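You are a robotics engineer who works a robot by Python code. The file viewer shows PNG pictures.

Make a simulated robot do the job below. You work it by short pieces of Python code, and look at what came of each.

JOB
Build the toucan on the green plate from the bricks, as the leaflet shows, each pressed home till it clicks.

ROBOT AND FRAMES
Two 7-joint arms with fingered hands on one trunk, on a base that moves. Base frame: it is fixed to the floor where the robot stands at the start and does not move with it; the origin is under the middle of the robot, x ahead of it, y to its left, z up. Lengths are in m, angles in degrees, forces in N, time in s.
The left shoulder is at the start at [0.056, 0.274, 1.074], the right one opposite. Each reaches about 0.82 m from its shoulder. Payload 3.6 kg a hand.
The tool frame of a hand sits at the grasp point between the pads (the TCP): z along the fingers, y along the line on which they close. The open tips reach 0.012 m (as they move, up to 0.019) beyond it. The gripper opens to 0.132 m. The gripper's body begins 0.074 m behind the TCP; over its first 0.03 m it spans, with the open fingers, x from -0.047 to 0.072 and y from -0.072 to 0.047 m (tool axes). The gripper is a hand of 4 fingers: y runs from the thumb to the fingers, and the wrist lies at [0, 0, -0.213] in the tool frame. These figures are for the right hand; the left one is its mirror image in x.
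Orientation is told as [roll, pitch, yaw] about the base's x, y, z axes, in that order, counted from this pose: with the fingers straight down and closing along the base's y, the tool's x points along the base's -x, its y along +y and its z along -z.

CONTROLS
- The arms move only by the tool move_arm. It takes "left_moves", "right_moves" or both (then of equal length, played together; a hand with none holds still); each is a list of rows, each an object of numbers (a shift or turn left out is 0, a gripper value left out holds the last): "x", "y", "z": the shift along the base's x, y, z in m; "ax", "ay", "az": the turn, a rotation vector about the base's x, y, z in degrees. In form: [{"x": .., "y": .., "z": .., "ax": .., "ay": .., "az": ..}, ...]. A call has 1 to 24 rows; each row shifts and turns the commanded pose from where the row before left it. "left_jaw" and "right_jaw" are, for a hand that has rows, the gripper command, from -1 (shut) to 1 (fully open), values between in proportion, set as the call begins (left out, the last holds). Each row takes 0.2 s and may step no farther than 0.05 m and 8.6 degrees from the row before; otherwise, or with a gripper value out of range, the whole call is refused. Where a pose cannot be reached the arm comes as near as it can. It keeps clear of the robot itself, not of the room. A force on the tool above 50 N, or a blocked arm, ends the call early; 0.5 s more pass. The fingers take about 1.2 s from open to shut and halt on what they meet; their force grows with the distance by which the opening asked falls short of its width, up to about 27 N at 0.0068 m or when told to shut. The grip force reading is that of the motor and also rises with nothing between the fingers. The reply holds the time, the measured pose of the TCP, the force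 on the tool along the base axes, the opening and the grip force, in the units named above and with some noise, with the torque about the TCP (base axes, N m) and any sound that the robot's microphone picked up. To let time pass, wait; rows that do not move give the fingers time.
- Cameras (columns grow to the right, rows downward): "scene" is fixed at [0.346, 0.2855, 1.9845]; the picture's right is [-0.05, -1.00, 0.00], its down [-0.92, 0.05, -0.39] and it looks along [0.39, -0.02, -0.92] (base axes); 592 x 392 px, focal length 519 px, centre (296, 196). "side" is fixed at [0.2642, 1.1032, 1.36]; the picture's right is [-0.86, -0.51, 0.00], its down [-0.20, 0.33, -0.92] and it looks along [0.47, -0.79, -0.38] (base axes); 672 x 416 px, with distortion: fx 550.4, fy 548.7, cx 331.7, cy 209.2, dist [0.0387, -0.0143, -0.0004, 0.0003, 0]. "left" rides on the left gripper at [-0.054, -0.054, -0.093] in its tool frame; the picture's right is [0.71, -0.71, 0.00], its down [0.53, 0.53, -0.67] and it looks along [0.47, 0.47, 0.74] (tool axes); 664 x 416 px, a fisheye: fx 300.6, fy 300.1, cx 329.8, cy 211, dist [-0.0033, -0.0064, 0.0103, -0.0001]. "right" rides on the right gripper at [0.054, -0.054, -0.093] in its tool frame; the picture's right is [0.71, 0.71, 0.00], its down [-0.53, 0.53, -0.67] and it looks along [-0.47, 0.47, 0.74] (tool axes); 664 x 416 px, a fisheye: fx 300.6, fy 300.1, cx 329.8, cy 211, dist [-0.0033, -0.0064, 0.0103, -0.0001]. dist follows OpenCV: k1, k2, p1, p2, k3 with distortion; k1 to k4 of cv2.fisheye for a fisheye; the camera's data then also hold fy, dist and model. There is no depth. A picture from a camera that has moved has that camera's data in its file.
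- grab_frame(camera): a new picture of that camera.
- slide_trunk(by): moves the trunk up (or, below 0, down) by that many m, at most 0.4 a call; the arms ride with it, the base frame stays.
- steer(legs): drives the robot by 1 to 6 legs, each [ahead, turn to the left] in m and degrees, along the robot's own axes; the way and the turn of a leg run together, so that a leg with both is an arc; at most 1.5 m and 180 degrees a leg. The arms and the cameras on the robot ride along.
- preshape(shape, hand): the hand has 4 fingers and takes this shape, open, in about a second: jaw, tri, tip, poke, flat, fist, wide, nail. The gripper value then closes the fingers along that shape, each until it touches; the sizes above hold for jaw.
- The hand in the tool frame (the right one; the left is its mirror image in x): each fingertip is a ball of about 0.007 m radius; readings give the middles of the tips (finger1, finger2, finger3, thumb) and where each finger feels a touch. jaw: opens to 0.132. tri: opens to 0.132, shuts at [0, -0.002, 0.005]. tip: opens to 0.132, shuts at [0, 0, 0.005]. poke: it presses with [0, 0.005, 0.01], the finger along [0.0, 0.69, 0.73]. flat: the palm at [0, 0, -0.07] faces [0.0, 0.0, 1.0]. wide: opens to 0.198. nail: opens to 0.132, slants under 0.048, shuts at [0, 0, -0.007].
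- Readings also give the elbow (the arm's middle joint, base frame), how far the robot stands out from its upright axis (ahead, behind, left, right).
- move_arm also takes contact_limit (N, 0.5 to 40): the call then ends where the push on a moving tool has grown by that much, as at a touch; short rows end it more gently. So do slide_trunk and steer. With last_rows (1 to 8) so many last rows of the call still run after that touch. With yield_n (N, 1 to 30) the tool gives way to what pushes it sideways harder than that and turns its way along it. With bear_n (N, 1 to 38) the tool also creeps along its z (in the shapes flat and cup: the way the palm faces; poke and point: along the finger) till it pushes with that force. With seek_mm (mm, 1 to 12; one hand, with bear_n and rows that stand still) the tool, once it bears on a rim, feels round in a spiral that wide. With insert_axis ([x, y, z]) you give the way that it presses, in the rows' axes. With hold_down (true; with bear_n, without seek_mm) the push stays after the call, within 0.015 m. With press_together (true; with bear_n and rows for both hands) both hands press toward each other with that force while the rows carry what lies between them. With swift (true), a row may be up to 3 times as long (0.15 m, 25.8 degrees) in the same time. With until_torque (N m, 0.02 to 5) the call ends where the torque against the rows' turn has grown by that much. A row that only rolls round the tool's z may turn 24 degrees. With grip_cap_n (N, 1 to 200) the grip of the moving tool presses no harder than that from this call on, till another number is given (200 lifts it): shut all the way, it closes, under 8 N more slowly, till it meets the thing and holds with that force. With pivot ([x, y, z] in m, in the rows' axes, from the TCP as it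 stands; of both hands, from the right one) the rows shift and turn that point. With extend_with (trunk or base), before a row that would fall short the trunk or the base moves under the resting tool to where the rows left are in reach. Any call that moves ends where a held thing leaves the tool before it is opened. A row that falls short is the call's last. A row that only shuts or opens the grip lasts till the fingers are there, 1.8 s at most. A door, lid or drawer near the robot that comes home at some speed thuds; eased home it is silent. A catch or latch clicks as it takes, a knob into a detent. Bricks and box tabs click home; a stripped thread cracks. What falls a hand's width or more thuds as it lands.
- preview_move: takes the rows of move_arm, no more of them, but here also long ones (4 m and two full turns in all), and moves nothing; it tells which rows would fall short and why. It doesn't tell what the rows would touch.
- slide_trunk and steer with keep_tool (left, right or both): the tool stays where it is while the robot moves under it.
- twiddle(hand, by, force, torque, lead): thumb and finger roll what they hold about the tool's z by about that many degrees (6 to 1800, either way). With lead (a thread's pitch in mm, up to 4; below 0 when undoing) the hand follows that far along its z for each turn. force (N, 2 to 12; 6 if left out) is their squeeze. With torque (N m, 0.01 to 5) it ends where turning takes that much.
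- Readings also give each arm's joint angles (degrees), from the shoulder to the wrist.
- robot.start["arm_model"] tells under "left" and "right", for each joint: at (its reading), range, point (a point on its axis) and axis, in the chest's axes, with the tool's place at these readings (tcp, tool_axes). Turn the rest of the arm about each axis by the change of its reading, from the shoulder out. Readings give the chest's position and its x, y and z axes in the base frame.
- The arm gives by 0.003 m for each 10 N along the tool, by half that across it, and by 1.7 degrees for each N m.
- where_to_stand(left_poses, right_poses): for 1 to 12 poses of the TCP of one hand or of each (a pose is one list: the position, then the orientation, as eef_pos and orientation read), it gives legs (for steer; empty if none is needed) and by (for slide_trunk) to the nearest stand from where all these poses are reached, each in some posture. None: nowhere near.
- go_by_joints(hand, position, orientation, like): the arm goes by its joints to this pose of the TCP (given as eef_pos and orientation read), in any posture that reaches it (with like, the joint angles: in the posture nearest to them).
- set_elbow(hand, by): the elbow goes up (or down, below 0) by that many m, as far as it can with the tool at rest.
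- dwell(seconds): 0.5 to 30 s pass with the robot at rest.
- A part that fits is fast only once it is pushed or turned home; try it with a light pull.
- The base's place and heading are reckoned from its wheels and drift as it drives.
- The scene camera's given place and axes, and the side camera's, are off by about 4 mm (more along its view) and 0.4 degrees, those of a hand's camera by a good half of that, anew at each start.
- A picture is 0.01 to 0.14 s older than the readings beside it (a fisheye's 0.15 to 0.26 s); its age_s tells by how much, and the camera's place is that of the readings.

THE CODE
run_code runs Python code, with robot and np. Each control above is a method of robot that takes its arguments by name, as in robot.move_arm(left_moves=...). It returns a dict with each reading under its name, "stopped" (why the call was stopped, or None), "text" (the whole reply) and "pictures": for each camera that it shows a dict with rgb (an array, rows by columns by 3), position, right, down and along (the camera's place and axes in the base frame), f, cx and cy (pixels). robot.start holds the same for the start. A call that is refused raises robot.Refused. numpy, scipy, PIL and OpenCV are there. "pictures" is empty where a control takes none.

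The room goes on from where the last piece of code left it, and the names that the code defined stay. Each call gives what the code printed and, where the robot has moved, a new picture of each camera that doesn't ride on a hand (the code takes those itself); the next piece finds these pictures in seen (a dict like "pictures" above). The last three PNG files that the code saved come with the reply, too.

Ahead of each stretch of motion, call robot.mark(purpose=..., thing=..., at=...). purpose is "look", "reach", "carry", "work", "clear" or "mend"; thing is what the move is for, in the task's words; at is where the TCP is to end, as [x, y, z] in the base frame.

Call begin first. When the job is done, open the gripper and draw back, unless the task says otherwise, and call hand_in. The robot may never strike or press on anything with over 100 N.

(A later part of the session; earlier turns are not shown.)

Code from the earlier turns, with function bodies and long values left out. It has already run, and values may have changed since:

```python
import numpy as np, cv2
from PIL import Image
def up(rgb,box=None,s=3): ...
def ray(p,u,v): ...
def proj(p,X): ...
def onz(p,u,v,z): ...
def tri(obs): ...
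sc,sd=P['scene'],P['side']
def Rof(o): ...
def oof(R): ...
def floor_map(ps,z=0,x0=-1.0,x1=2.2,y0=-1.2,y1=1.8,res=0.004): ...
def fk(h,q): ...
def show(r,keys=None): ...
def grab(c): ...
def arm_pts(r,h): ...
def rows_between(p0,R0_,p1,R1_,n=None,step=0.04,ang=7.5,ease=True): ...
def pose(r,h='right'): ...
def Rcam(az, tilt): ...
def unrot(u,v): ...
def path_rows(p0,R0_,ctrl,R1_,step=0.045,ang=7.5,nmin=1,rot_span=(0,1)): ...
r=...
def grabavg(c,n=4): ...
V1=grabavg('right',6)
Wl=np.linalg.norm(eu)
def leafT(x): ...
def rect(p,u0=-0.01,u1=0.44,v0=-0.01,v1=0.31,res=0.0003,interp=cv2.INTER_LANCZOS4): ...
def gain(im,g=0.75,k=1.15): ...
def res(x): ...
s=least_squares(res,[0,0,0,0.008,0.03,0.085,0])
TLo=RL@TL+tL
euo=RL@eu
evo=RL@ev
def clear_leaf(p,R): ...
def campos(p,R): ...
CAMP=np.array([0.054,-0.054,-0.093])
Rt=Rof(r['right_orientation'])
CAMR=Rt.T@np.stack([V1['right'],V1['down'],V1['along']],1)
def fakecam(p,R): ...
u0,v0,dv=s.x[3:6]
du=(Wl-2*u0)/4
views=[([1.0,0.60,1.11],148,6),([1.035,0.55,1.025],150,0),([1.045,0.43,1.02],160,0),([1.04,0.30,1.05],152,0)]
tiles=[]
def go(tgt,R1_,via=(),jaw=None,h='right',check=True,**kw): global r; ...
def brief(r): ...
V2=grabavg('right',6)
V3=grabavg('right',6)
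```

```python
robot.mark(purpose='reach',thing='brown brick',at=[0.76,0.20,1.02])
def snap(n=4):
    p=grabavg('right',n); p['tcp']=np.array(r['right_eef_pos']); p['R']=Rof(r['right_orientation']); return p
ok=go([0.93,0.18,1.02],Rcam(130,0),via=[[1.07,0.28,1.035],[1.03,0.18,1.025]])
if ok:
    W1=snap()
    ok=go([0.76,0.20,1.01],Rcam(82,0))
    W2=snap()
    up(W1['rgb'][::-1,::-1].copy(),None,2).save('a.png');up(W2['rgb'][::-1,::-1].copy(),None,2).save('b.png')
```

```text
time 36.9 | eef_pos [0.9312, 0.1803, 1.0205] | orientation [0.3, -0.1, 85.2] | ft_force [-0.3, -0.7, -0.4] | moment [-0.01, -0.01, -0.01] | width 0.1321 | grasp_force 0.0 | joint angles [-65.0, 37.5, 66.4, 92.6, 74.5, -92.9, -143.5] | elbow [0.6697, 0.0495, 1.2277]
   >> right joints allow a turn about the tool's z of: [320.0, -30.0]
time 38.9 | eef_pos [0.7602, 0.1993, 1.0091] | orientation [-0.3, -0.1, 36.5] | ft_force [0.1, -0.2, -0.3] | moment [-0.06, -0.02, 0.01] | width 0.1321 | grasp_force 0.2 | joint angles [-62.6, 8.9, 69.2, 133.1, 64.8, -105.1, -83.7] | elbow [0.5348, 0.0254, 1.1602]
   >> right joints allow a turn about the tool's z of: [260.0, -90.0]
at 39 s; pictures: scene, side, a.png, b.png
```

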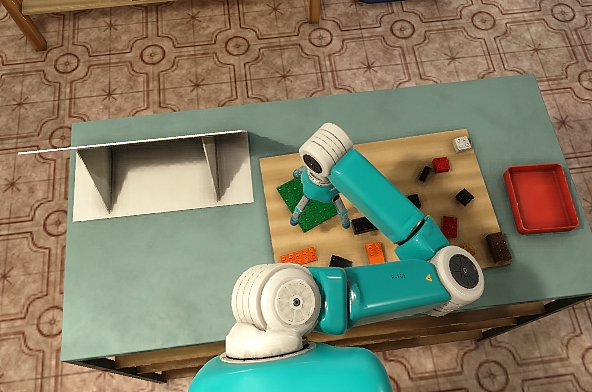

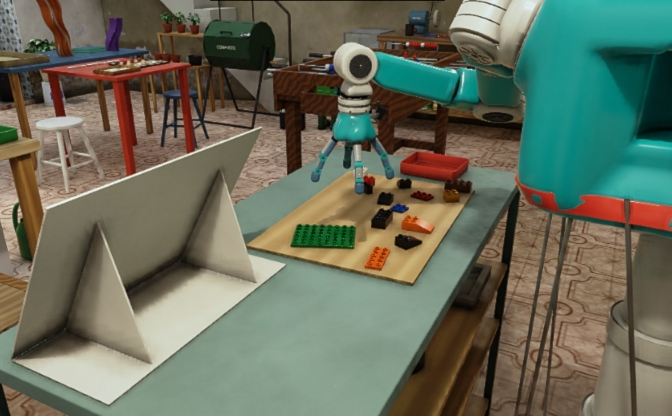

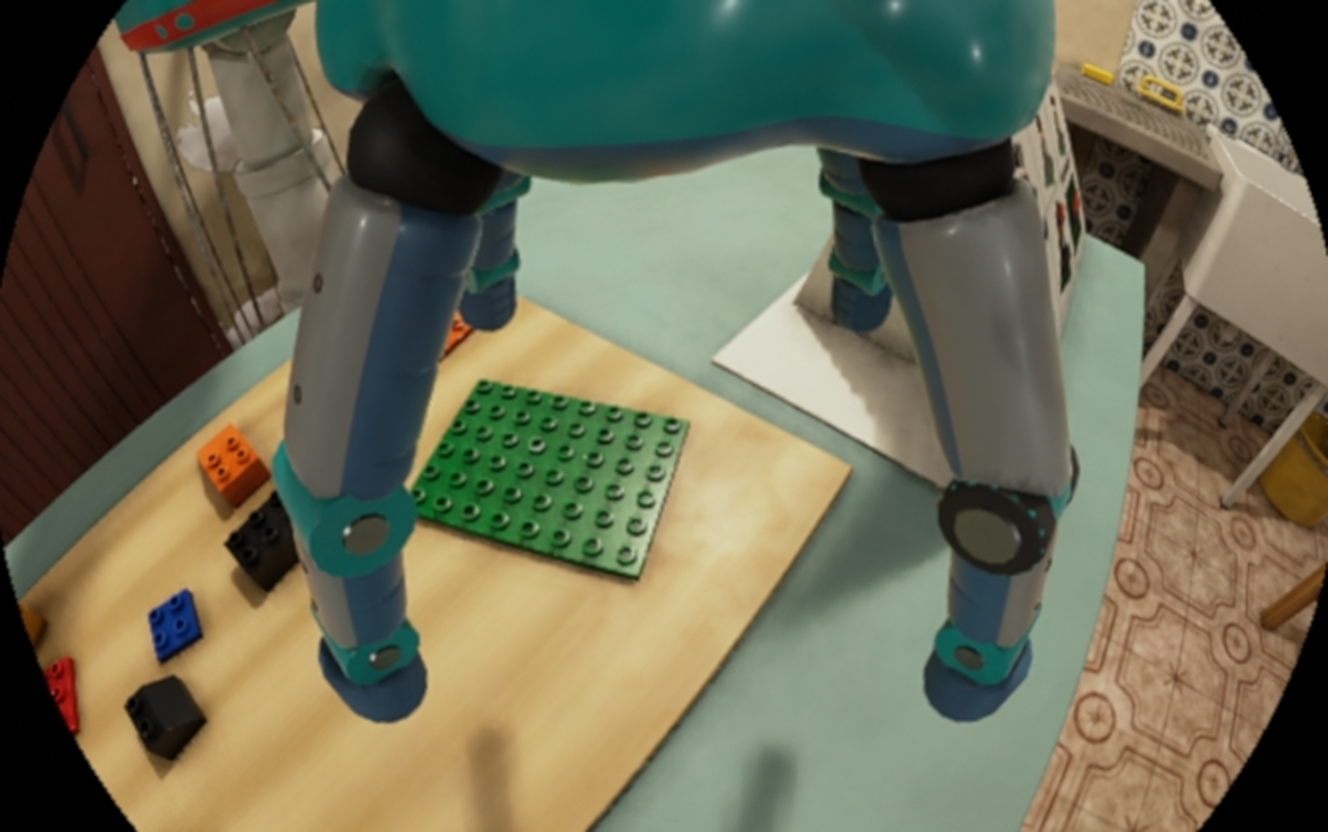

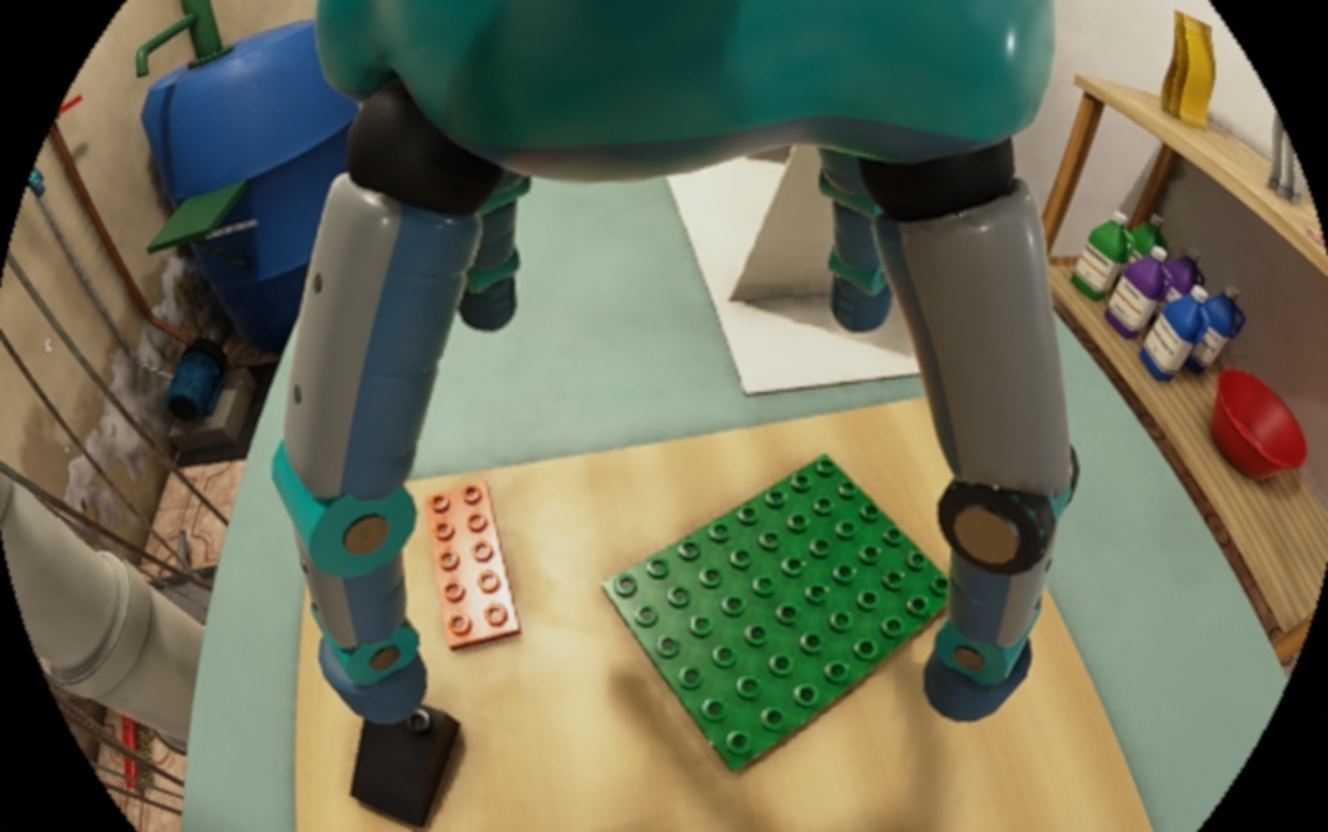

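```python
import time, os
print(os.cpu_count())
src=r'''
import numpy as np, cv2
from scipy.spatial.transform import Rotation as Rot
GEO=dict(P=0.016,HB=0.0192,HP=0.0064,ro=0.0047,ri=0.003,hs=0.004,gap=0.0001,lip=0.0034,hd=0.004)
def cam_dirs(p,U,V):
    f=p['f']; fy=p.get('fy',f); xd=(U-p['cx'])/f; yd=(V-p['cy'])/fy
    m=p.get('model')
    if m=='fisheye':
        td=np.hypot(xd,yd); k=p['dist']; t=td.copy()
        for i in range(8):
            t2=t*t; t=td/(1+t2*(k[0]+t2*(k[1]+t2*(k[2]+t2*k[3]))))
        s=np.sin(t)/np.maximum(td,1e-12)
        return np.stack([xd*s,yd*s,np.cos(t)],-1)
    if m=='radial':
        k=p['dist']; x=xd.copy(); y=yd.copy()
        for i in range(8):
            r2=x*x+y*y; c=1+k[0]*r2+k[1]*r2*r2
            x=(xd-2*k[2]*x*y-k[3]*(r2+2*x*x))/c; y=(yd-k[2]*(r2+2*y*y)-2*k[3]*x*y)/c
        xd,yd=x,y
    d=np.stack([xd,yd,np.ones_like(xd)],-1)
    return d/np.linalg.norm(d,axis=-1,keepdims=True)
def camM(p): return np.stack([p['right'],p['down'],p['along']],1)
class Part:
    """frame: middle of the footprint, bottom at z=0; nx studs along x; a slope keeps `flat` stud columns at the -x end and falls toward +x"""
    def __init__(s,name,nx,ny,h,flat=None):
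        s.name=name; s.nx=nx; s.ny=ny; s.hk=h; s.flat=nx if flat is None else flat
    @property
    def h(s): return GEO[s.hk]
    def half(s): return s.nx*GEO['P']/2-GEO['gap'], s.ny*GEO['P']/2-GEO['gap']
    def planes(s):
        a,b=s.half(); N=[[1,0,0],[-1,0,0],[0,1,0],[0,-1,0],[0,0,1],[0,0,-1]]; D=[a,a,b,b,s.h,0]
        if s.flat<s.nx:
            x0=(-s.nx/2+s.flat)*GEO['P']; n=np.array([s.h-GEO['lip'],0,a-x0]); n/=np.linalg.norm(n)
            N.append(list(n)); D.append(n@[x0,0,s.h])
        return np.array(N,float),np.array(D)
    def corners(s,studs=True):
        a,b=s.half(); return np.array([[x,y,z] for x in(-a,a) for y in(-b,b) for z in(0,s.h+(GEO['hs'] if studs else 0))])
    def studs(s):
        P=GEO['P']; return np.array([[(i-(s.nx-1)/2)*P,(j-(s.ny-1)/2)*P,s.h] for i in range(s.flat) for j in range(s.ny)])
    def edges(s):
        a,b=s.half(); h=s.h
        prof=[(-a,0),(a,0),(a,h),(-a,h)] if s.flat==s.nx else [(-a,0),(a,0),(a,GEO['lip']),((-s.nx/2+s.flat)*GEO['P'],h),(-a,h)]
        E=[]
        for k in range(len(prof)):
            (x,z),(x2,z2)=prof[k],prof[(k+1)%len(prof)]
            E+=[([x,-b,z],[x2,-b,z2]),([x,b,z],[x2,b,z2]),([x,-b,z],[x,b,z])]
        t=np.linspace(0,1,12)[:,None]
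        out=[np.array(p)*(1-t)+np.array(q)*t for p,q in E]
        an=np.linspace(0,2*np.pi,25)
        for c in s.studs(): out.append(c+np.stack([GEO['ro']*np.cos(an),GEO['ro']*np.sin(an),0*an+GEO['hs']],1))
        return out
    def cast(s,o,d):
        """o (3,), d (n,3) in the part's frame -> t, face id (0-6 body, 7 stud side, 8 ring, 9 hole wall, 10 hole floor), hit point, angle cos/sin"""
        N,D=s.planes(); dn=d@N.T; on=D-N@o
        with np.errstate(divide='ignore',invalid='ignore'):
            T=on/dn
        Tin=np.where(dn<0,T,-np.inf); Tout=np.where(dn>0,T,np.inf)
        fid=Tin.argmax(1); t=Tin.max(1); hit=(t<Tout.min(1))&(t>0)
        t=np.where(hit,t,np.inf); fid=np.where(hit,fid,-1)
        cs=np.zeros((len(d),2)); P=GEO['P']; ro=GEO['ro']; ri=GEO['ri']; zt=s.h+GEO['hs']
        dz=np.minimum(d[:,2],-1e-6); tt=(zt-o[2])/dz; tb=(s.h-o[2])/dz
        xt=o[:2]+d[:,:2]*tt[:,None]; xb=o[:2]+d[:,:2]*tb[:,None]
        off=np.array([(s.nx-1)/2,(s.ny-1)/2]); hi=np.array([s.flat-1,s.ny-1]); A=(d[:,:2]**2).sum(1)+1e-12
        for xy in (xb,xt):
            c=(np.clip(np.round(xy/P+off),0,hi)-off)*P
            oc=o[:2]-c; B=(oc*d[:,:2]).sum(1); C=(oc**2).sum(1)
            disc=B*B-A*(C-ro*ro); ts=(-B-np.sqrt(np.maximum(disc,0)))/A
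            m=(disc>0)&(ts>=tt)&(ts<=tb)&(ts<t)
            t[m]=ts[m]; fid[m]=7; cs[m]=(oc[m]+d[m,:2]*ts[m,None])/ro
        rel=xt-c; r2=(rel**2).sum(1)
        m=(r2<ro*ro)&(tt<=t); t[m]=tt[m]; fid[m]=8; cs[m]=rel[m]/ro
        m&=r2<ri*ri
        tw=(-B+np.sqrt(np.maximum(B*B-A*(C-ri*ri),0)))/A; tf=(zt-GEO['hd']-o[2])/dz
        mw=m&(tw<tf); fid[mw]=9; cs[mw]=(oc[mw]+d[mw,:2]*tw[mw,None])/ri; fid[m&~mw]=10
        X=o+d*np.where(np.isfinite(t),t,0)[:,None]
        return t,fid,X,cs
def T_of(x,y,z,yaw,rx=0,ry=0):
    T=np.eye(4); T[:3,:3]=Rot.from_euler('z',yaw,degrees=True).as_matrix()@Rot.from_rotvec(np.radians([rx,ry,0])).as_matrix(); T[:3,3]=[x,y,z]; return T
def app(T,X): return np.asarray(X,float)@T[:3,:3].T+T[:3,3]
'''
open('bricks.py','w').write(src); exec(src)
PARTS=dict(green=Part('green',8,6,'HP'),brown=Part('brown',4,2,'HB'),tail=Part('tail',3,2,'HB',1),red=Part('red',3,2,'HP'),body=Part('body',4,2,'HB'),
 white=Part('white',2,2,'HB'),slopeA=Part('slopeA',2,2,'HB',1),slopeB=Part('slopeB',2,2,'HB',1),yellow=Part('yellow',2,2,'HB'),neck=Part('neck',2,1,'HB'),
 jaw=Part('jaw',5,2,'HP'),blue=Part('blue',2,2,'HP'),beak=Part('beak',4,2,'HB',2),spare=Part('spare',2,2,'HB'))
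for n,a,b in [('c1',(478,380),(603,582)),('c2',(690,421),(826,455)),('c3',(637,574),None),('c4',None,(735,768))]:
    if a and b: print(n,tri([(W1,*unrot(*a)),(W2,*unrot(*b))]))
    for W,uv in((W1,a),(W2,b)):
        if uv: print('   ',onz(W,*unrot(*uv),0.873))
up(W2['rgb'][::-1,::-1].copy(),(190,220,490,416),5).save('a.png')
```

```text
2
c1 (array([0.7381, 0.2359, 0.8685]), [array([ 0.2, -0.2]), array([0. , 0.4])])
    [0.7424 0.2341 0.873 ]
    [0.7383 0.2334 0.873 ]
c2 (array([0.8542, 0.2898, 0.8683]), [array([ 1. , -1.5]), array([0.2, 1.9])])
    [0.8561 0.2889 0.873 ]
    [0.8515 0.2841 0.873 ]
    [0.8944 0.2043 0.873 ]
    [0.7776 0.1484 0.873 ]
at 39 s; pictures: a.png
```

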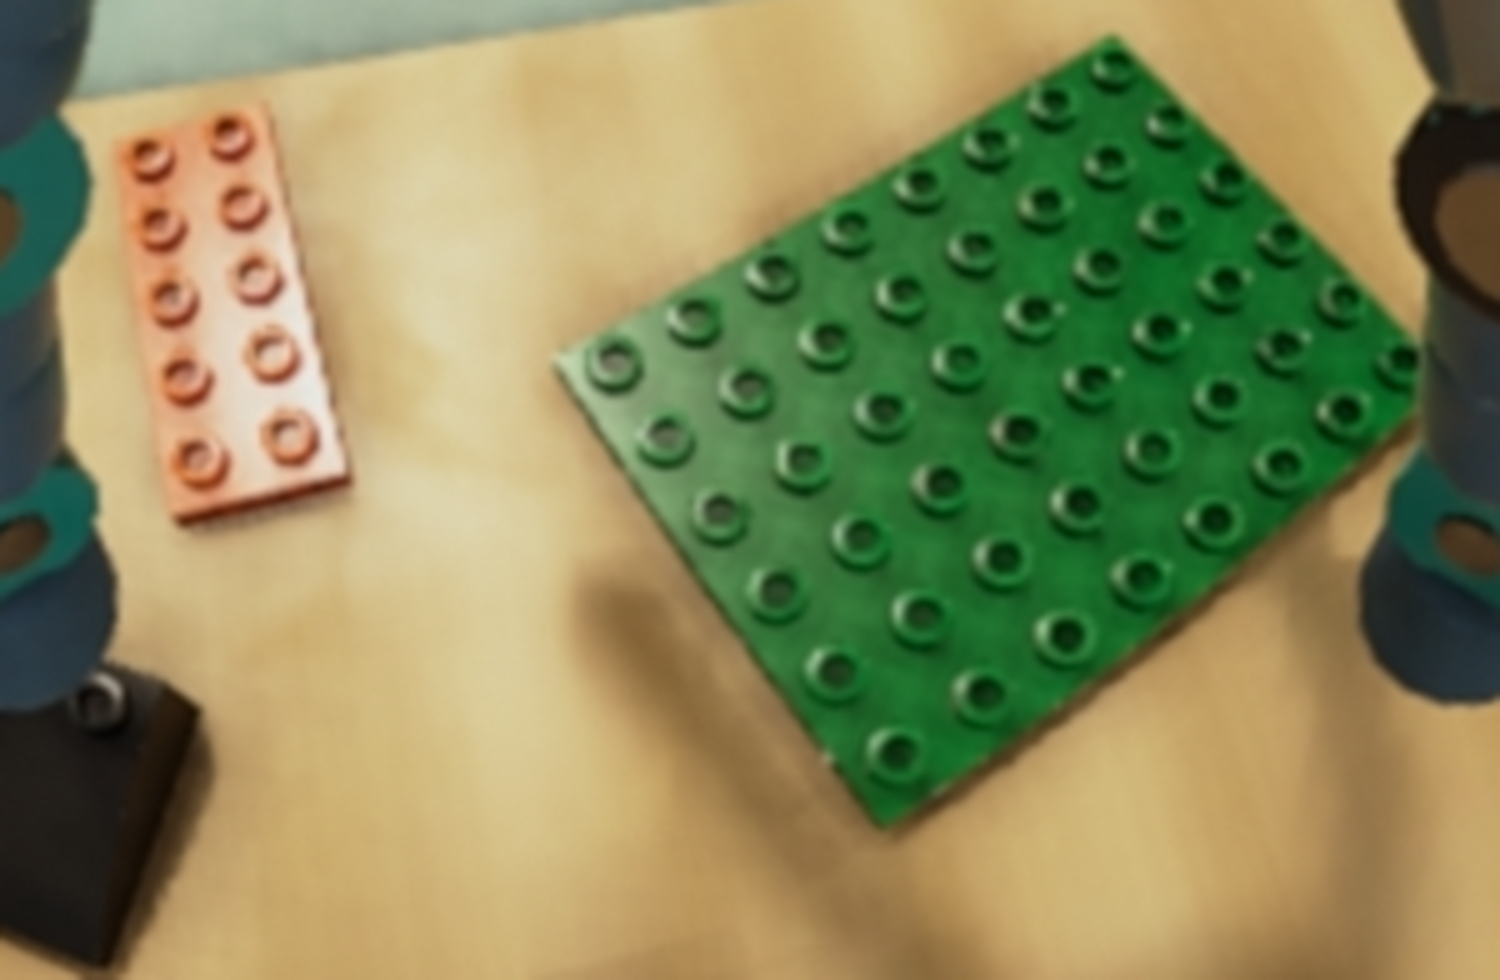

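```python
src2=r'''
SS=3; SIG=0.75
def pj(p,X):
    return proj(p,X)
class View:
    """a patch of a picture round one or more parts"""
    def __init__(s,p,items,mask=None,margin=6,ground=True,others=(),gamma=0.8):
        s.p=p; H,W=p['rgb'].shape[:2]; s.ground=ground
        uv=np.concatenate([proj(p,app(T,pt.corners())) for pt,T in items]+[proj(p,app(T,np.concatenate(pt.edges()[:15]))) for pt,T in items])
        u0,v0=np.maximum(np.floor(uv.min(0))-margin-5,0).astype(int); u1,v1=np.minimum(np.ceil(uv.max(0))+margin+6,[W,H]).astype(int)
        s.box=(u0,v0,u1,v1); s.w=u1-u0; s.h=v1-v0
        s.img=((p['rgb'][v0:v1,u0:u1]/255.)**gamma*255).astype(np.float32)
        s.ss=SS if s.w*s.h<16000 else 2
        rs=np.random.RandomState(1)
        U,V=np.meshgrid(u0+(np.arange(s.w*s.ss)+.5)/s.ss-.5,v0+(np.arange(s.h*s.ss)+.5)/s.ss-.5)
        U=U+rs.uniform(-.5,.5,U.shape)/s.ss*0.7; V=V+rs.uniform(-.5,.5,V.shape)/s.ss*0.7
        s.d=cam_dirs(p,U,V).reshape(-1,3)
        s.ok=np.ones((s.h,s.w),bool) if mask is None else ~mask[v0:v1,u0:u1]
        s.margin=margin; s.others=list(others); s.reset(p,items)
    def down(s,a):
        a=a.reshape(s.h*s.ss,s.w*s.ss).astype(np.float32)
        return cv2.GaussianBlur(cv2.resize(a,(s.w,s.h),interpolation=cv2.INTER_AREA),(0,0),SIG)
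    def cast(s,cam,items):
        dw=s.d@camM(cam).T; tb=np.full(len(dw),np.inf); who=np.full(len(dw),-1); F=np.full(len(dw),-1); XX=np.zeros((len(dw),3)); CS=np.zeros((len(dw),2)); G=None
        for k,(pt,T) in enumerate(items):
            o=(cam['position']-T[:3,3])@T[:3,:3]; d=dw@T[:3,:3]
            t,fid,X,cs=pt.cast(o,d); m=t<tb
            tb[m]=t[m]; who[m]=k; F[m]=fid[m]; XX[m]=X[m]; CS[m]=cs[m]
            if k==0 and s.ground:
                g=o[:2]+d[:,:2]*((0-o[2])/np.minimum(d[:,2],-1e-6))[:,None]; hb=np.array(pt.half())
                e=g-np.clip(g,-hb,hb); dist=np.linalg.norm(e,axis=1); G=(dist,e/np.maximum(dist,1e-9)[:,None])
        return who,F,XX,CS,G,tb
    def reset(s,cam,items):
        who,F,XX,CS,G,tb=s.cast(cam,items); sil=s.down(who>=0)>0.03
        ok=s.ok.copy()
        if s.others:
            w2,_,_,_,_,t2=s.cast(cam,s.others); front=s.down((w2>=0)&(t2<tb))>0.02
            ok&=~front
        k=lambda r: cv2.getStructuringElement(cv2.MORPH_ELLIPSE,(2*r+1,2*r+1))
        hole=cv2.dilate(sil.astype(np.uint8),k(3))>0
        good=(~hole)&(cv2.erode(ok.astype(np.uint8),k(1))>0)
        g=good.astype(np.float32); num=np.zeros_like(s.img); den=np.zeros_like(g)
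        for sg,wt in((2,1),(5,0.02),(15,0.0005),(50,1e-5)):
            num+=wt*cv2.GaussianBlur(s.img*g[...,None],(0,0),sg); den+=wt*cv2.GaussianBlur(g,(0,0),sg)
        s.bg=num/np.maximum(den,1e-12)[...,None]
        s.use=(cv2.dilate(sil.astype(np.uint8),k(s.margin))>0)&ok
        s.keys=None
    def feats(s,cam,items):
        who,F,XX,CS,G,_=s.cast(cam,items); n=len(who)
        if s.keys is None:
            s.keys=[(k,f) for k in range(len(items)) for f in range(11) if ((who==k)&(F==f)).sum()>2*s.ss**2]
        cols=[]
        for k,f in s.keys:
            idx=np.nonzero((who==k)&(F==f))[0]; pt=items[k][0]; a,b=pt.half()
            x=XX[idx,0]/a; y=XX[idx,1]/b; z=XX[idx,2]/pt.h; c,sn=CS[idx,0],CS[idx,1]; one=np.ones(len(idx))
            if f<2: fs=[one,y,z]
            elif f<4: fs=[one,x,z]
            elif f<7: fs=[one,x,y]+([x*x,x*y,y*y] if pt.nx*pt.ny>8 else [])
            elif f==7: fs=[one,c,sn,c*c-sn*sn,c*sn]+([x,y] if pt.flat>1 and pt.ny>1 else [])
            elif f==8: fs=[one,c,sn]+([x,y] if pt.flat>1 and pt.ny>1 else [])
            elif f==9: fs=[one,c,sn]
            else: fs=[one]+([x,y] if pt.flat>1 and pt.ny>1 else [])
            for v in fs:
                buf=np.zeros(n,np.float32); buf[idx]=v; cols.append(s.down(buf)[s.use])
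        out=(who<0).astype(np.float32); bgc=[s.down(out)[s.use]]
        if G is not None:
            for sc in (0.001,0.004):
                e=out*np.exp(-G[0]/sc)
                bgc+=[s.down(e*v)[s.use] for v in (1,G[1][:,0],G[1][:,1])]
        return np.stack(cols,1),np.stack(bgc,1)
    def design(s,A,B,c): return np.hstack([A,B*(s.bg[s.use][:,c]/100)[:,None]])
    def solve(s,A,B,w=None,scale=10.):
        Y=s.img[s.use]; w=np.ones(len(Y)) if w is None else w
        for it in range(3):
            C=[];Rz=np.zeros_like(Y)
            for c in range(3):
                M=s.design(A,B,c).astype(float); Mw=M*w[:,None]
                co=np.linalg.solve(Mw.T@M+0.02*np.eye(M.shape[1]),Mw.T@Y[:,c]); C.append(co); Rz[:,c]=Y[:,c]-M@co
            e2=(Rz**2).mean(1); w=1/(1+e2/scale**2)
        return C,Rz,w,float(np.log1p(e2/scale**2).mean())
    def model(s,A,B,C): return np.stack([s.design(A,B,c)@C[c] for c in range(3)],1)
def fit(views,fun,x0,steps,prior=None,iters=8,scale=12.,verbose=False,resets=(1,3)):
    """fun(x) -> list of (cam, items), one for each view"""
    x=np.array(x0,float); steps=np.array(steps,float); n=len(x)
    for it in range(iters):
        H=np.zeros((n,n)); g=np.zeros(n); cost=[]
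        for vi,v in enumerate(views):
            cam,items=fun(x)[vi]
            if it in resets: v.reset(cam,items)
            A,B=v.feats(cam,items); C,Rz,w,cs=v.solve(A,B,scale=scale); cost.append(round(cs,3)); v.last=(v.model(A,B,C),cam,items)
            key0=np.concatenate([cam['position'],cam['along'],cam['right']]+[T.ravel() for _,T in items]+[list(GEO.values())])
            J=np.zeros((len(w),3,n))
            for j in range(n):
                ms=[]
                for sg in(1,-1):
                    xx=x.copy(); xx[j]+=sg*steps[j]; c2,i2=fun(xx)[vi]
                    key=np.concatenate([c2['position'],c2['along'],c2['right']]+[T.ravel() for _,T in i2]+[list(GEO.values())])
                    if np.array_equal(key,key0): break
                    ms.append(v.model(*v.feats(c2,i2),C))
                if len(ms)==2: J[:,:,j]=(ms[0]-ms[1])/2
            fun(x)
            for c in range(3):
                M=v.design(A,B,c).astype(float); Mw=M*w[:,None]
                Jc=J[:,c]-M@np.linalg.solve(Mw.T@M+0.02*np.eye(M.shape[1]),Mw.T@J[:,c])
                H+=(Jc*w[:,None]).T@Jc; g+=(Jc*w[:,None]).T@Rz[:,c]
        k=scale**2*12
        H/=k; g/=k
        if prior is not None:
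            mu,sg=prior; sg=np.array(sg,float)/steps; H+=np.diag(1/sg**2); g+=(np.array(mu)-x)/steps/sg**2
        dx=np.linalg.solve(H+1e-6*np.eye(n),g)*(1.5 if it<iters-2 else 1.0); dx=dx/max(1,np.abs(dx).max()/6)
        x+=dx*steps
        if verbose: print(it,cost,np.round(x,5))
        if np.abs(dx).max()<0.08 and it>max(resets): break
    fun(x)
    return x,np.sqrt(np.diag(np.linalg.inv(H+1e-6*np.eye(n))))*steps,cost
def overlay(p,items,box=None,s=5,flip=True,g=0.7,cols=((255,0,255),(0,255,255),(255,255,0)),pad=12,img=None):
    if box is None:
        uv=np.concatenate([proj(p,app(T,pt.corners())) for pt,T in items]); H,W=p['rgb'].shape[:2]
        box=(*np.maximum(uv.min(0)-pad,0).astype(int),*np.minimum(uv.max(0)+pad,[W,H]).astype(int))
    u0,v0,u1,v1=box
    im=cv2.resize((((p['rgb'] if img is None else img)[v0:v1,u0:u1]/255.)**g*255).astype(np.uint8),None,fx=s,fy=s,interpolation=cv2.INTER_CUBIC)
    for k,(pt,T) in enumerate(items):
        for e in pt.edges():
            q=((proj(p,app(T,e))-[u0,v0]+.5)*s-.5)*16
            cv2.polylines(im,[q.astype(np.int32)],False,cols[k%len(cols)],1,cv2.LINE_AA,4)
    return im[::-1,::-1].copy() if flip else im
def tile(ims,name,wmax=1500):
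    rows=[[]]
    for im in ims:
        if rows[-1] and sum(i.shape[1]+4 for i in rows[-1])+im.shape[1]>wmax: rows.append([])
        rows[-1].append(im)
    W=max(sum(i.shape[1]+4 for i in rw) for rw in rows); H=sum(max(i.shape[0] for i in rw)+4 for rw in rows)
    can=np.zeros((H,W,3),np.uint8); y=0
    for rw in rows:
        x=0
        for im in rw: can[y:y+im.shape[0],x:x+im.shape[1]]=im; x+=im.shape[1]+4
        y+=max(i.shape[0] for i in rw)+4
    Image.fromarray(can).save(name)
def synth(v,s=4,flip=True):
    a=v.img.copy(); b=v.img*0.3; b[v.use]=v.last[0]
    im=cv2.resize(np.clip(np.hstack([a,b]),0,255).astype(np.uint8),None,fx=s,fy=s,interpolation=cv2.INTER_CUBIC)
    return im[::-1,::-1].copy() if flip else im
'''
open('fitter.py','w').write(src2); exec(src2)
def polymask(polys,rot2=True):
    m=np.zeros((416,664),np.uint8)
    for pl in polys:
        q=np.array([unrot(*a) for a in pl]) if rot2 else np.array(pl,float)
        cv2.fillPoly(m,[np.round(q).astype(np.int32)],1)
    return m>0
MOPEN=polymask([[(310,0),(1062,0),(1050,120),(1040,190),(1085,480),(1060,580),(1036,690),(970,728),(916,690),(935,520),(890,330),(825,335),(810,160),(640,190),(535,185),(520,330),(455,335),(420,500),(432,690),(390,728),(312,680),(268,470),(325,180),(345,110)]])
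Tg=T_of(0.8155,0.2185,0.8655,25)
t0=time.time()
out=[]
for W,T0 in((W1,T_of(0.8185,0.219,0.8666,25.5)),(W2,T_of(0.8145,0.2165,0.8666,24.5))):
    v=View(W,[(PARTS['green'],T0)],MOPEN)
    x0=[*T0[:3,3],np.degrees(np.arctan2(T0[1,0],T0[0,0])),0,0]
    x,sg,c=fit([v],lambda x:[(W,[(PARTS['green'],T_of(*x))])],x0,[3e-4,3e-4,3e-4,.3,.4,.4],iters=8,verbose=True)
    print(x,sg,c,time.time()-t0)
    out+=[synth(v,3),overlay(W,[(PARTS['green'],T_of(*x))],s=4)]
tile(out,'a.png',2000)
```

```text
0 [0.519] [ 0.8184  0.2192  0.8663 25.2676 -0.6529 -0.3346]
1 [0.446] [ 0.8183  0.2195  0.8661 25.1102 -0.9324 -0.5421]
2 [0.412] [ 0.8182  0.2196  0.8659 25.0643 -1.0802 -0.6455]
3 [0.403] [ 0.8182  0.2198  0.8657 24.9896 -1.0823 -0.7419]
4 [0.396] [ 0.8181  0.2199  0.8655 24.9688 -1.0994 -0.772 ]
5 [0.39] [ 0.818   0.22    0.8653 24.9565 -1.0762 -0.8105]
6 [0.389] [ 0.8179  0.2201  0.8652 24.9481 -1.0529 -0.8283]
7 [0.387] [ 0.8179  0.2202  0.8651 24.947  -1.0422 -0.8199]
[ 0.8179  0.2202  0.8651 24.947  -1.0422 -0.8199] [0.0001 0.     0.0001 0.0357 0.0565 0.0566] [0.387] 13.887065649032593
0 [0.457] [ 0.8146  0.2166  0.8661 24.6545 -0.6143  0.5928]
1 [0.393] [ 0.8146  0.2167  0.8659 24.7201 -0.8971  0.9095]
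2 [0.373] [ 0.8147  0.2167  0.8656 24.7261 -1.0653  0.9895]
3 [0.365] [ 0.8147  0.2168  0.8654 24.7147 -1.1085  0.9751]
4 [0.361] [ 0.8148  0.2169  0.8652 24.7107 -1.1171  0.9661]
5 [0.358] [ 0.8148  0.217   0.8651 24.7138 -1.1441  0.9592]
6 [0.356] [ 0.8148  0.217   0.865  24.7069 -1.1558  0.9353]
7 [0.355] [ 0.8148  0.217   0.8649 24.7038 -1.1596  0.9093]
[ 0.8148  0.217   0.865  24.7038 -1.1596  0.9093] [0.     0.     0.0001 0.0271 0.0654 0.0528] [0.355] 41.72087121009827
at 39 s; pictures: a.png
```

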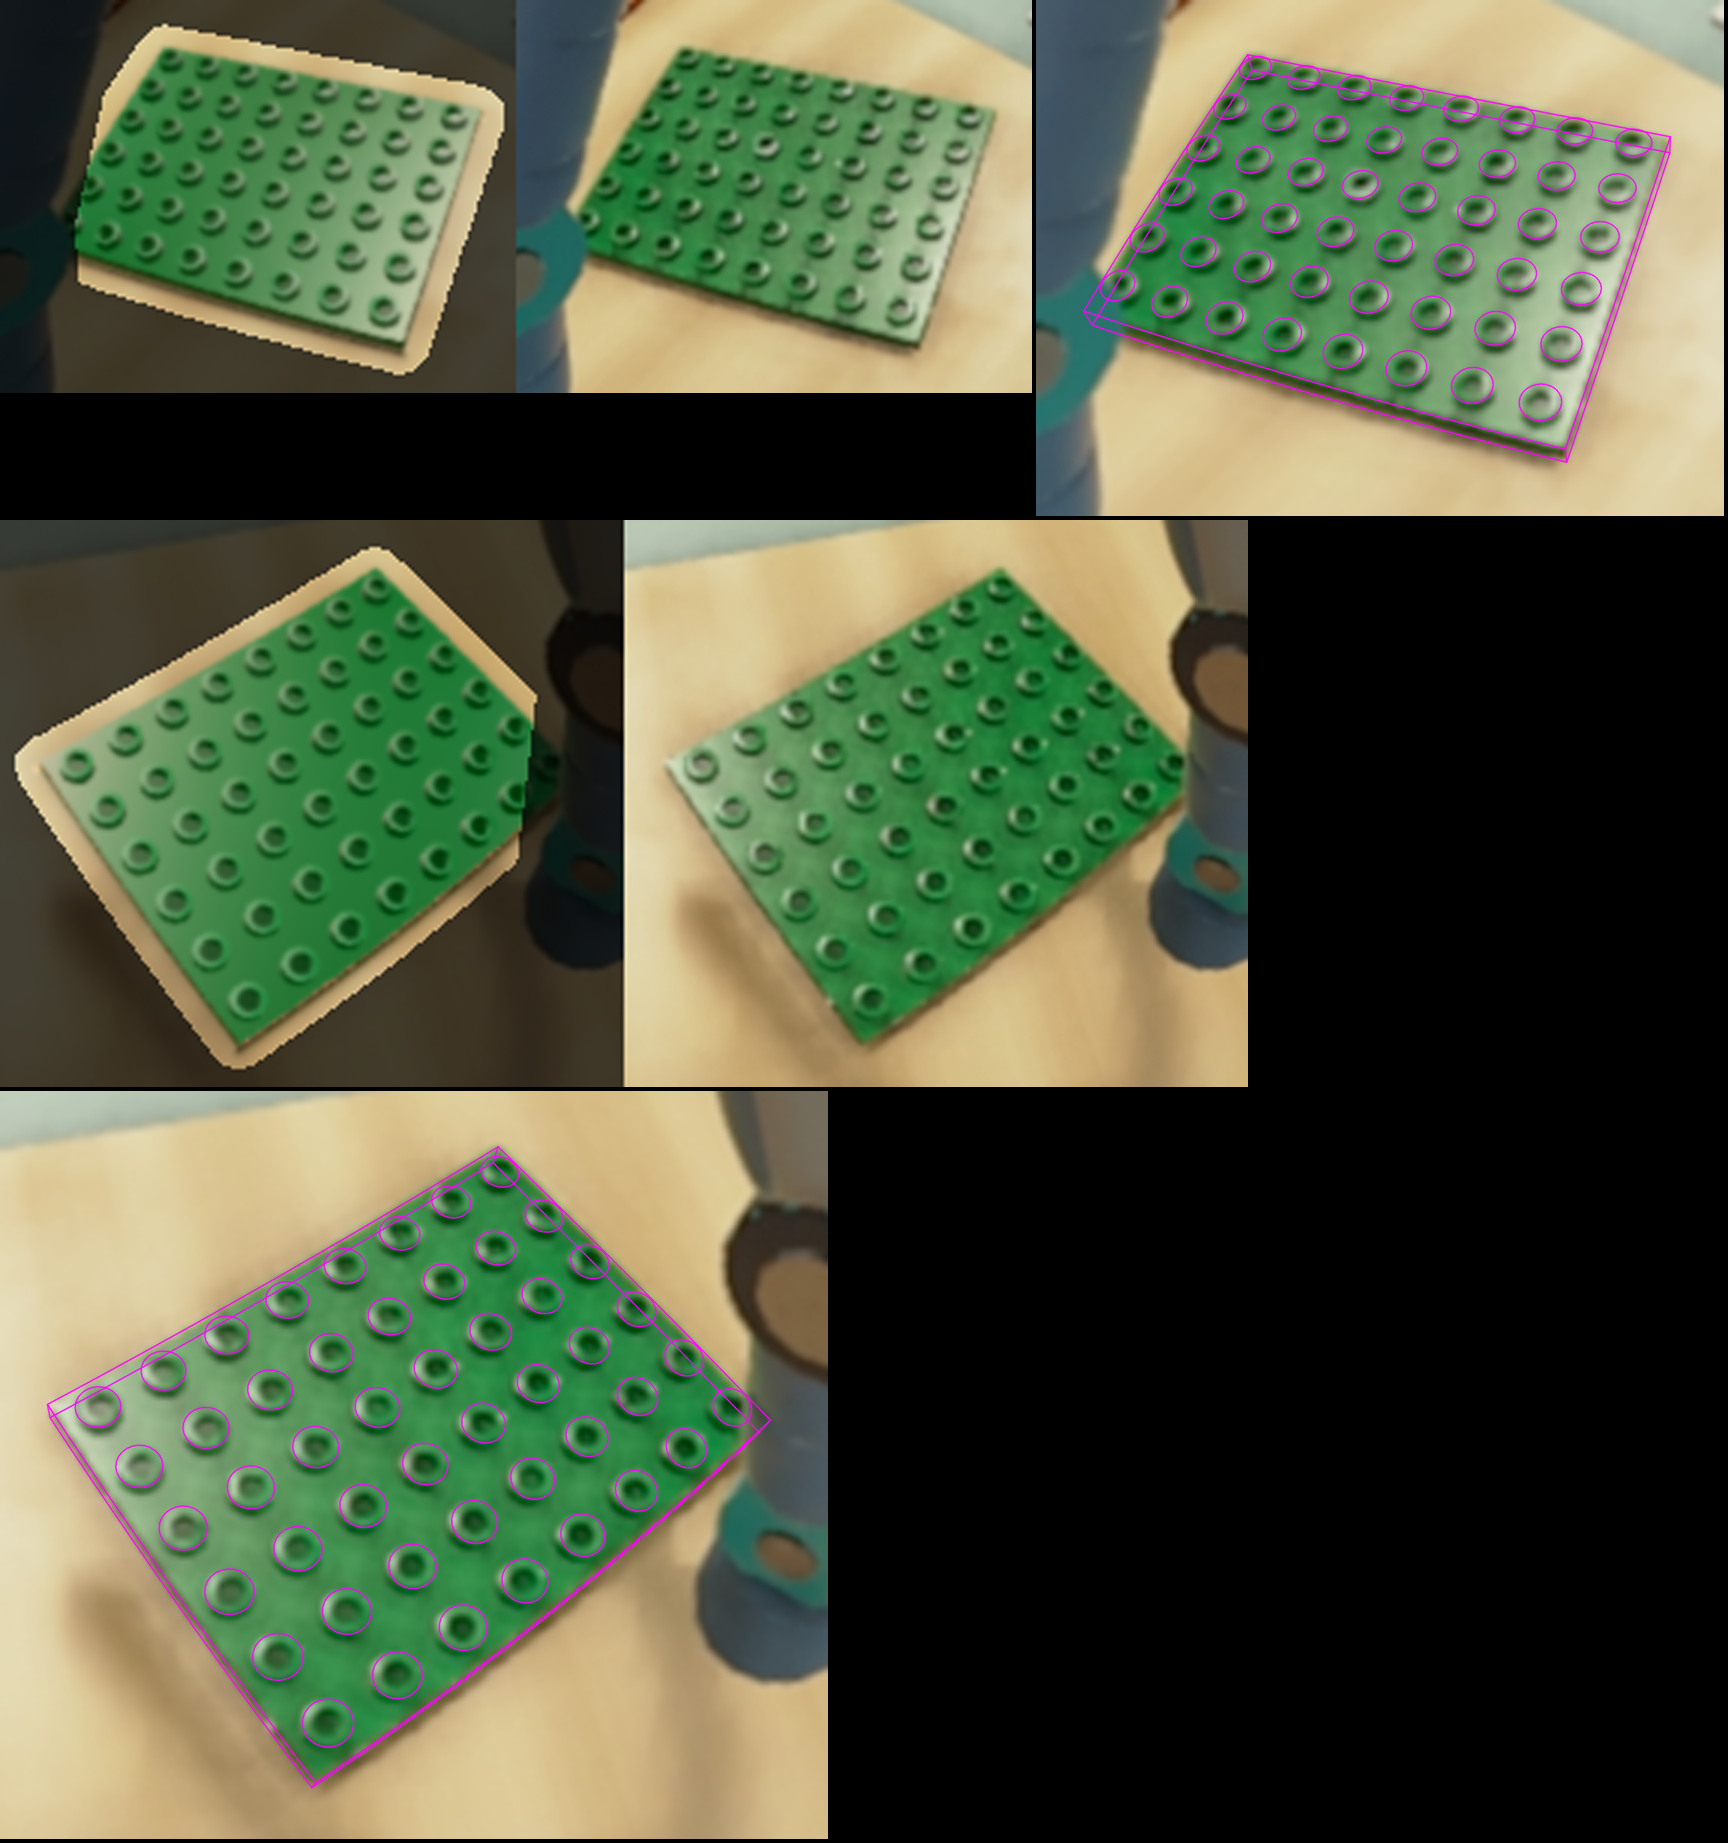

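```python
ZB=0.8675
def sc4(u,v): return 240+u/4-0.5,100+v/4-0.5
init=dict(green=((272,404),(398,452),(286,279),.006),jaw=((235,634),(167,653),(303,614),.006),tail=((402,662),(362,650),(442,675),.012),beak=((544,628),(532,569),(556,687),.012),
 body=((506,496),(450,510),(562,482),.012),blue=((658,493),(630,492),(687,494),.005),slopeB=((689,411),(718,402),(660,420),.012),neck=((741,295),(726,322),(756,269),.012),
 spare=((805,259),(775,262),(836,256),.012),white=((888,179),(858,188),(918,170),.012),slopeA=((898,388),(880,406),(917,369),.012),red=((839,507),(837,547),(840,467),.005),
 yellow=((898,613),(877,634),(919,592),.012),brown=((1033,590),(1053,646),(1012,536),.012))
WP={}; out=[]
for n,(c,a,b,zc) in init.items():
    C=onz(sc,*sc4(*c),ZB+zc); d=onz(sc,*sc4(*b),ZB+zc)-onz(sc,*sc4(*a),ZB+zc); yaw=np.degrees(np.arctan2(d[1],d[0]))
    best=None
    for dy in ([0,90,180,270] if n=='slopeA' else [0]):
        x0=[C[0],C[1],yaw+dy]; f=lambda x:[(sc,[(PARTS[n],T_of(x[0],x[1],ZB,x[2]))])]
        v=View(sc,f(x0)[0][1],margin=3,ground=False)
        x,sg,cs=fit([v],f,x0,[6e-4,6e-4,2],iters=8,scale=20)
        if n=='slopeA': print(dy,x,cs)
        if best is None or cs[0]<best[1]: best=(x,cs[0])
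    WP[n]=best[0]; print(n,WP[n],best[1])
its=[(PARTS[n],T_of(x[0],x[1],ZB,x[2])) for n,x in WP.items()]
Image.fromarray(overlay(sc,its,box=(265,125,525,285),s=6,flip=False,cols=((0,255,255),))).save('a.png')
Image.fromarray(overlay(sd,its,box=(280,155,490,280),s=7,flip=False,cols=((0,255,255),))).save('b.png')
```

```text
green [ 0.8066  0.2368 27.7383] 0.303
jaw [  0.6695   0.2644 -75.5599] 0.339
tail [   0.647     0.1731 -107.9806] 0.356
beak [   0.6611    0.0941 -172.5497] 0.297
body [  0.7395   0.1066 -78.8116] 0.388
blue [  0.7392   0.0194 -96.864 ] 0.325
slopeB [ 0.7877 -0.004  99.194 ] 0.427
neck [  0.8587  -0.045  -37.0754] 0.521
spare [  0.8801  -0.0859 -84.3125] 0.334
white [  0.9312  -0.1444 -78.2342] 0.403
0 [  0.7975  -0.1295 -49.4792] [0.35]
90 [ 0.7945 -0.1243 36.9624] [0.411]
180 [  0.7955  -0.1278 127.9242] [0.349]
270 [  0.7931  -0.1256 221.8799] [0.428]
slopeA [  0.7955  -0.1278 127.9242] 0.349
red [  0.7262  -0.0822 -10.2491] 0.254
yellow [  0.6596  -0.1022 -54.1543] 0.304
brown [ 0.6697 -0.1817  9.7676] 0.331
at 39 s; pictures: a.png, b.png
```

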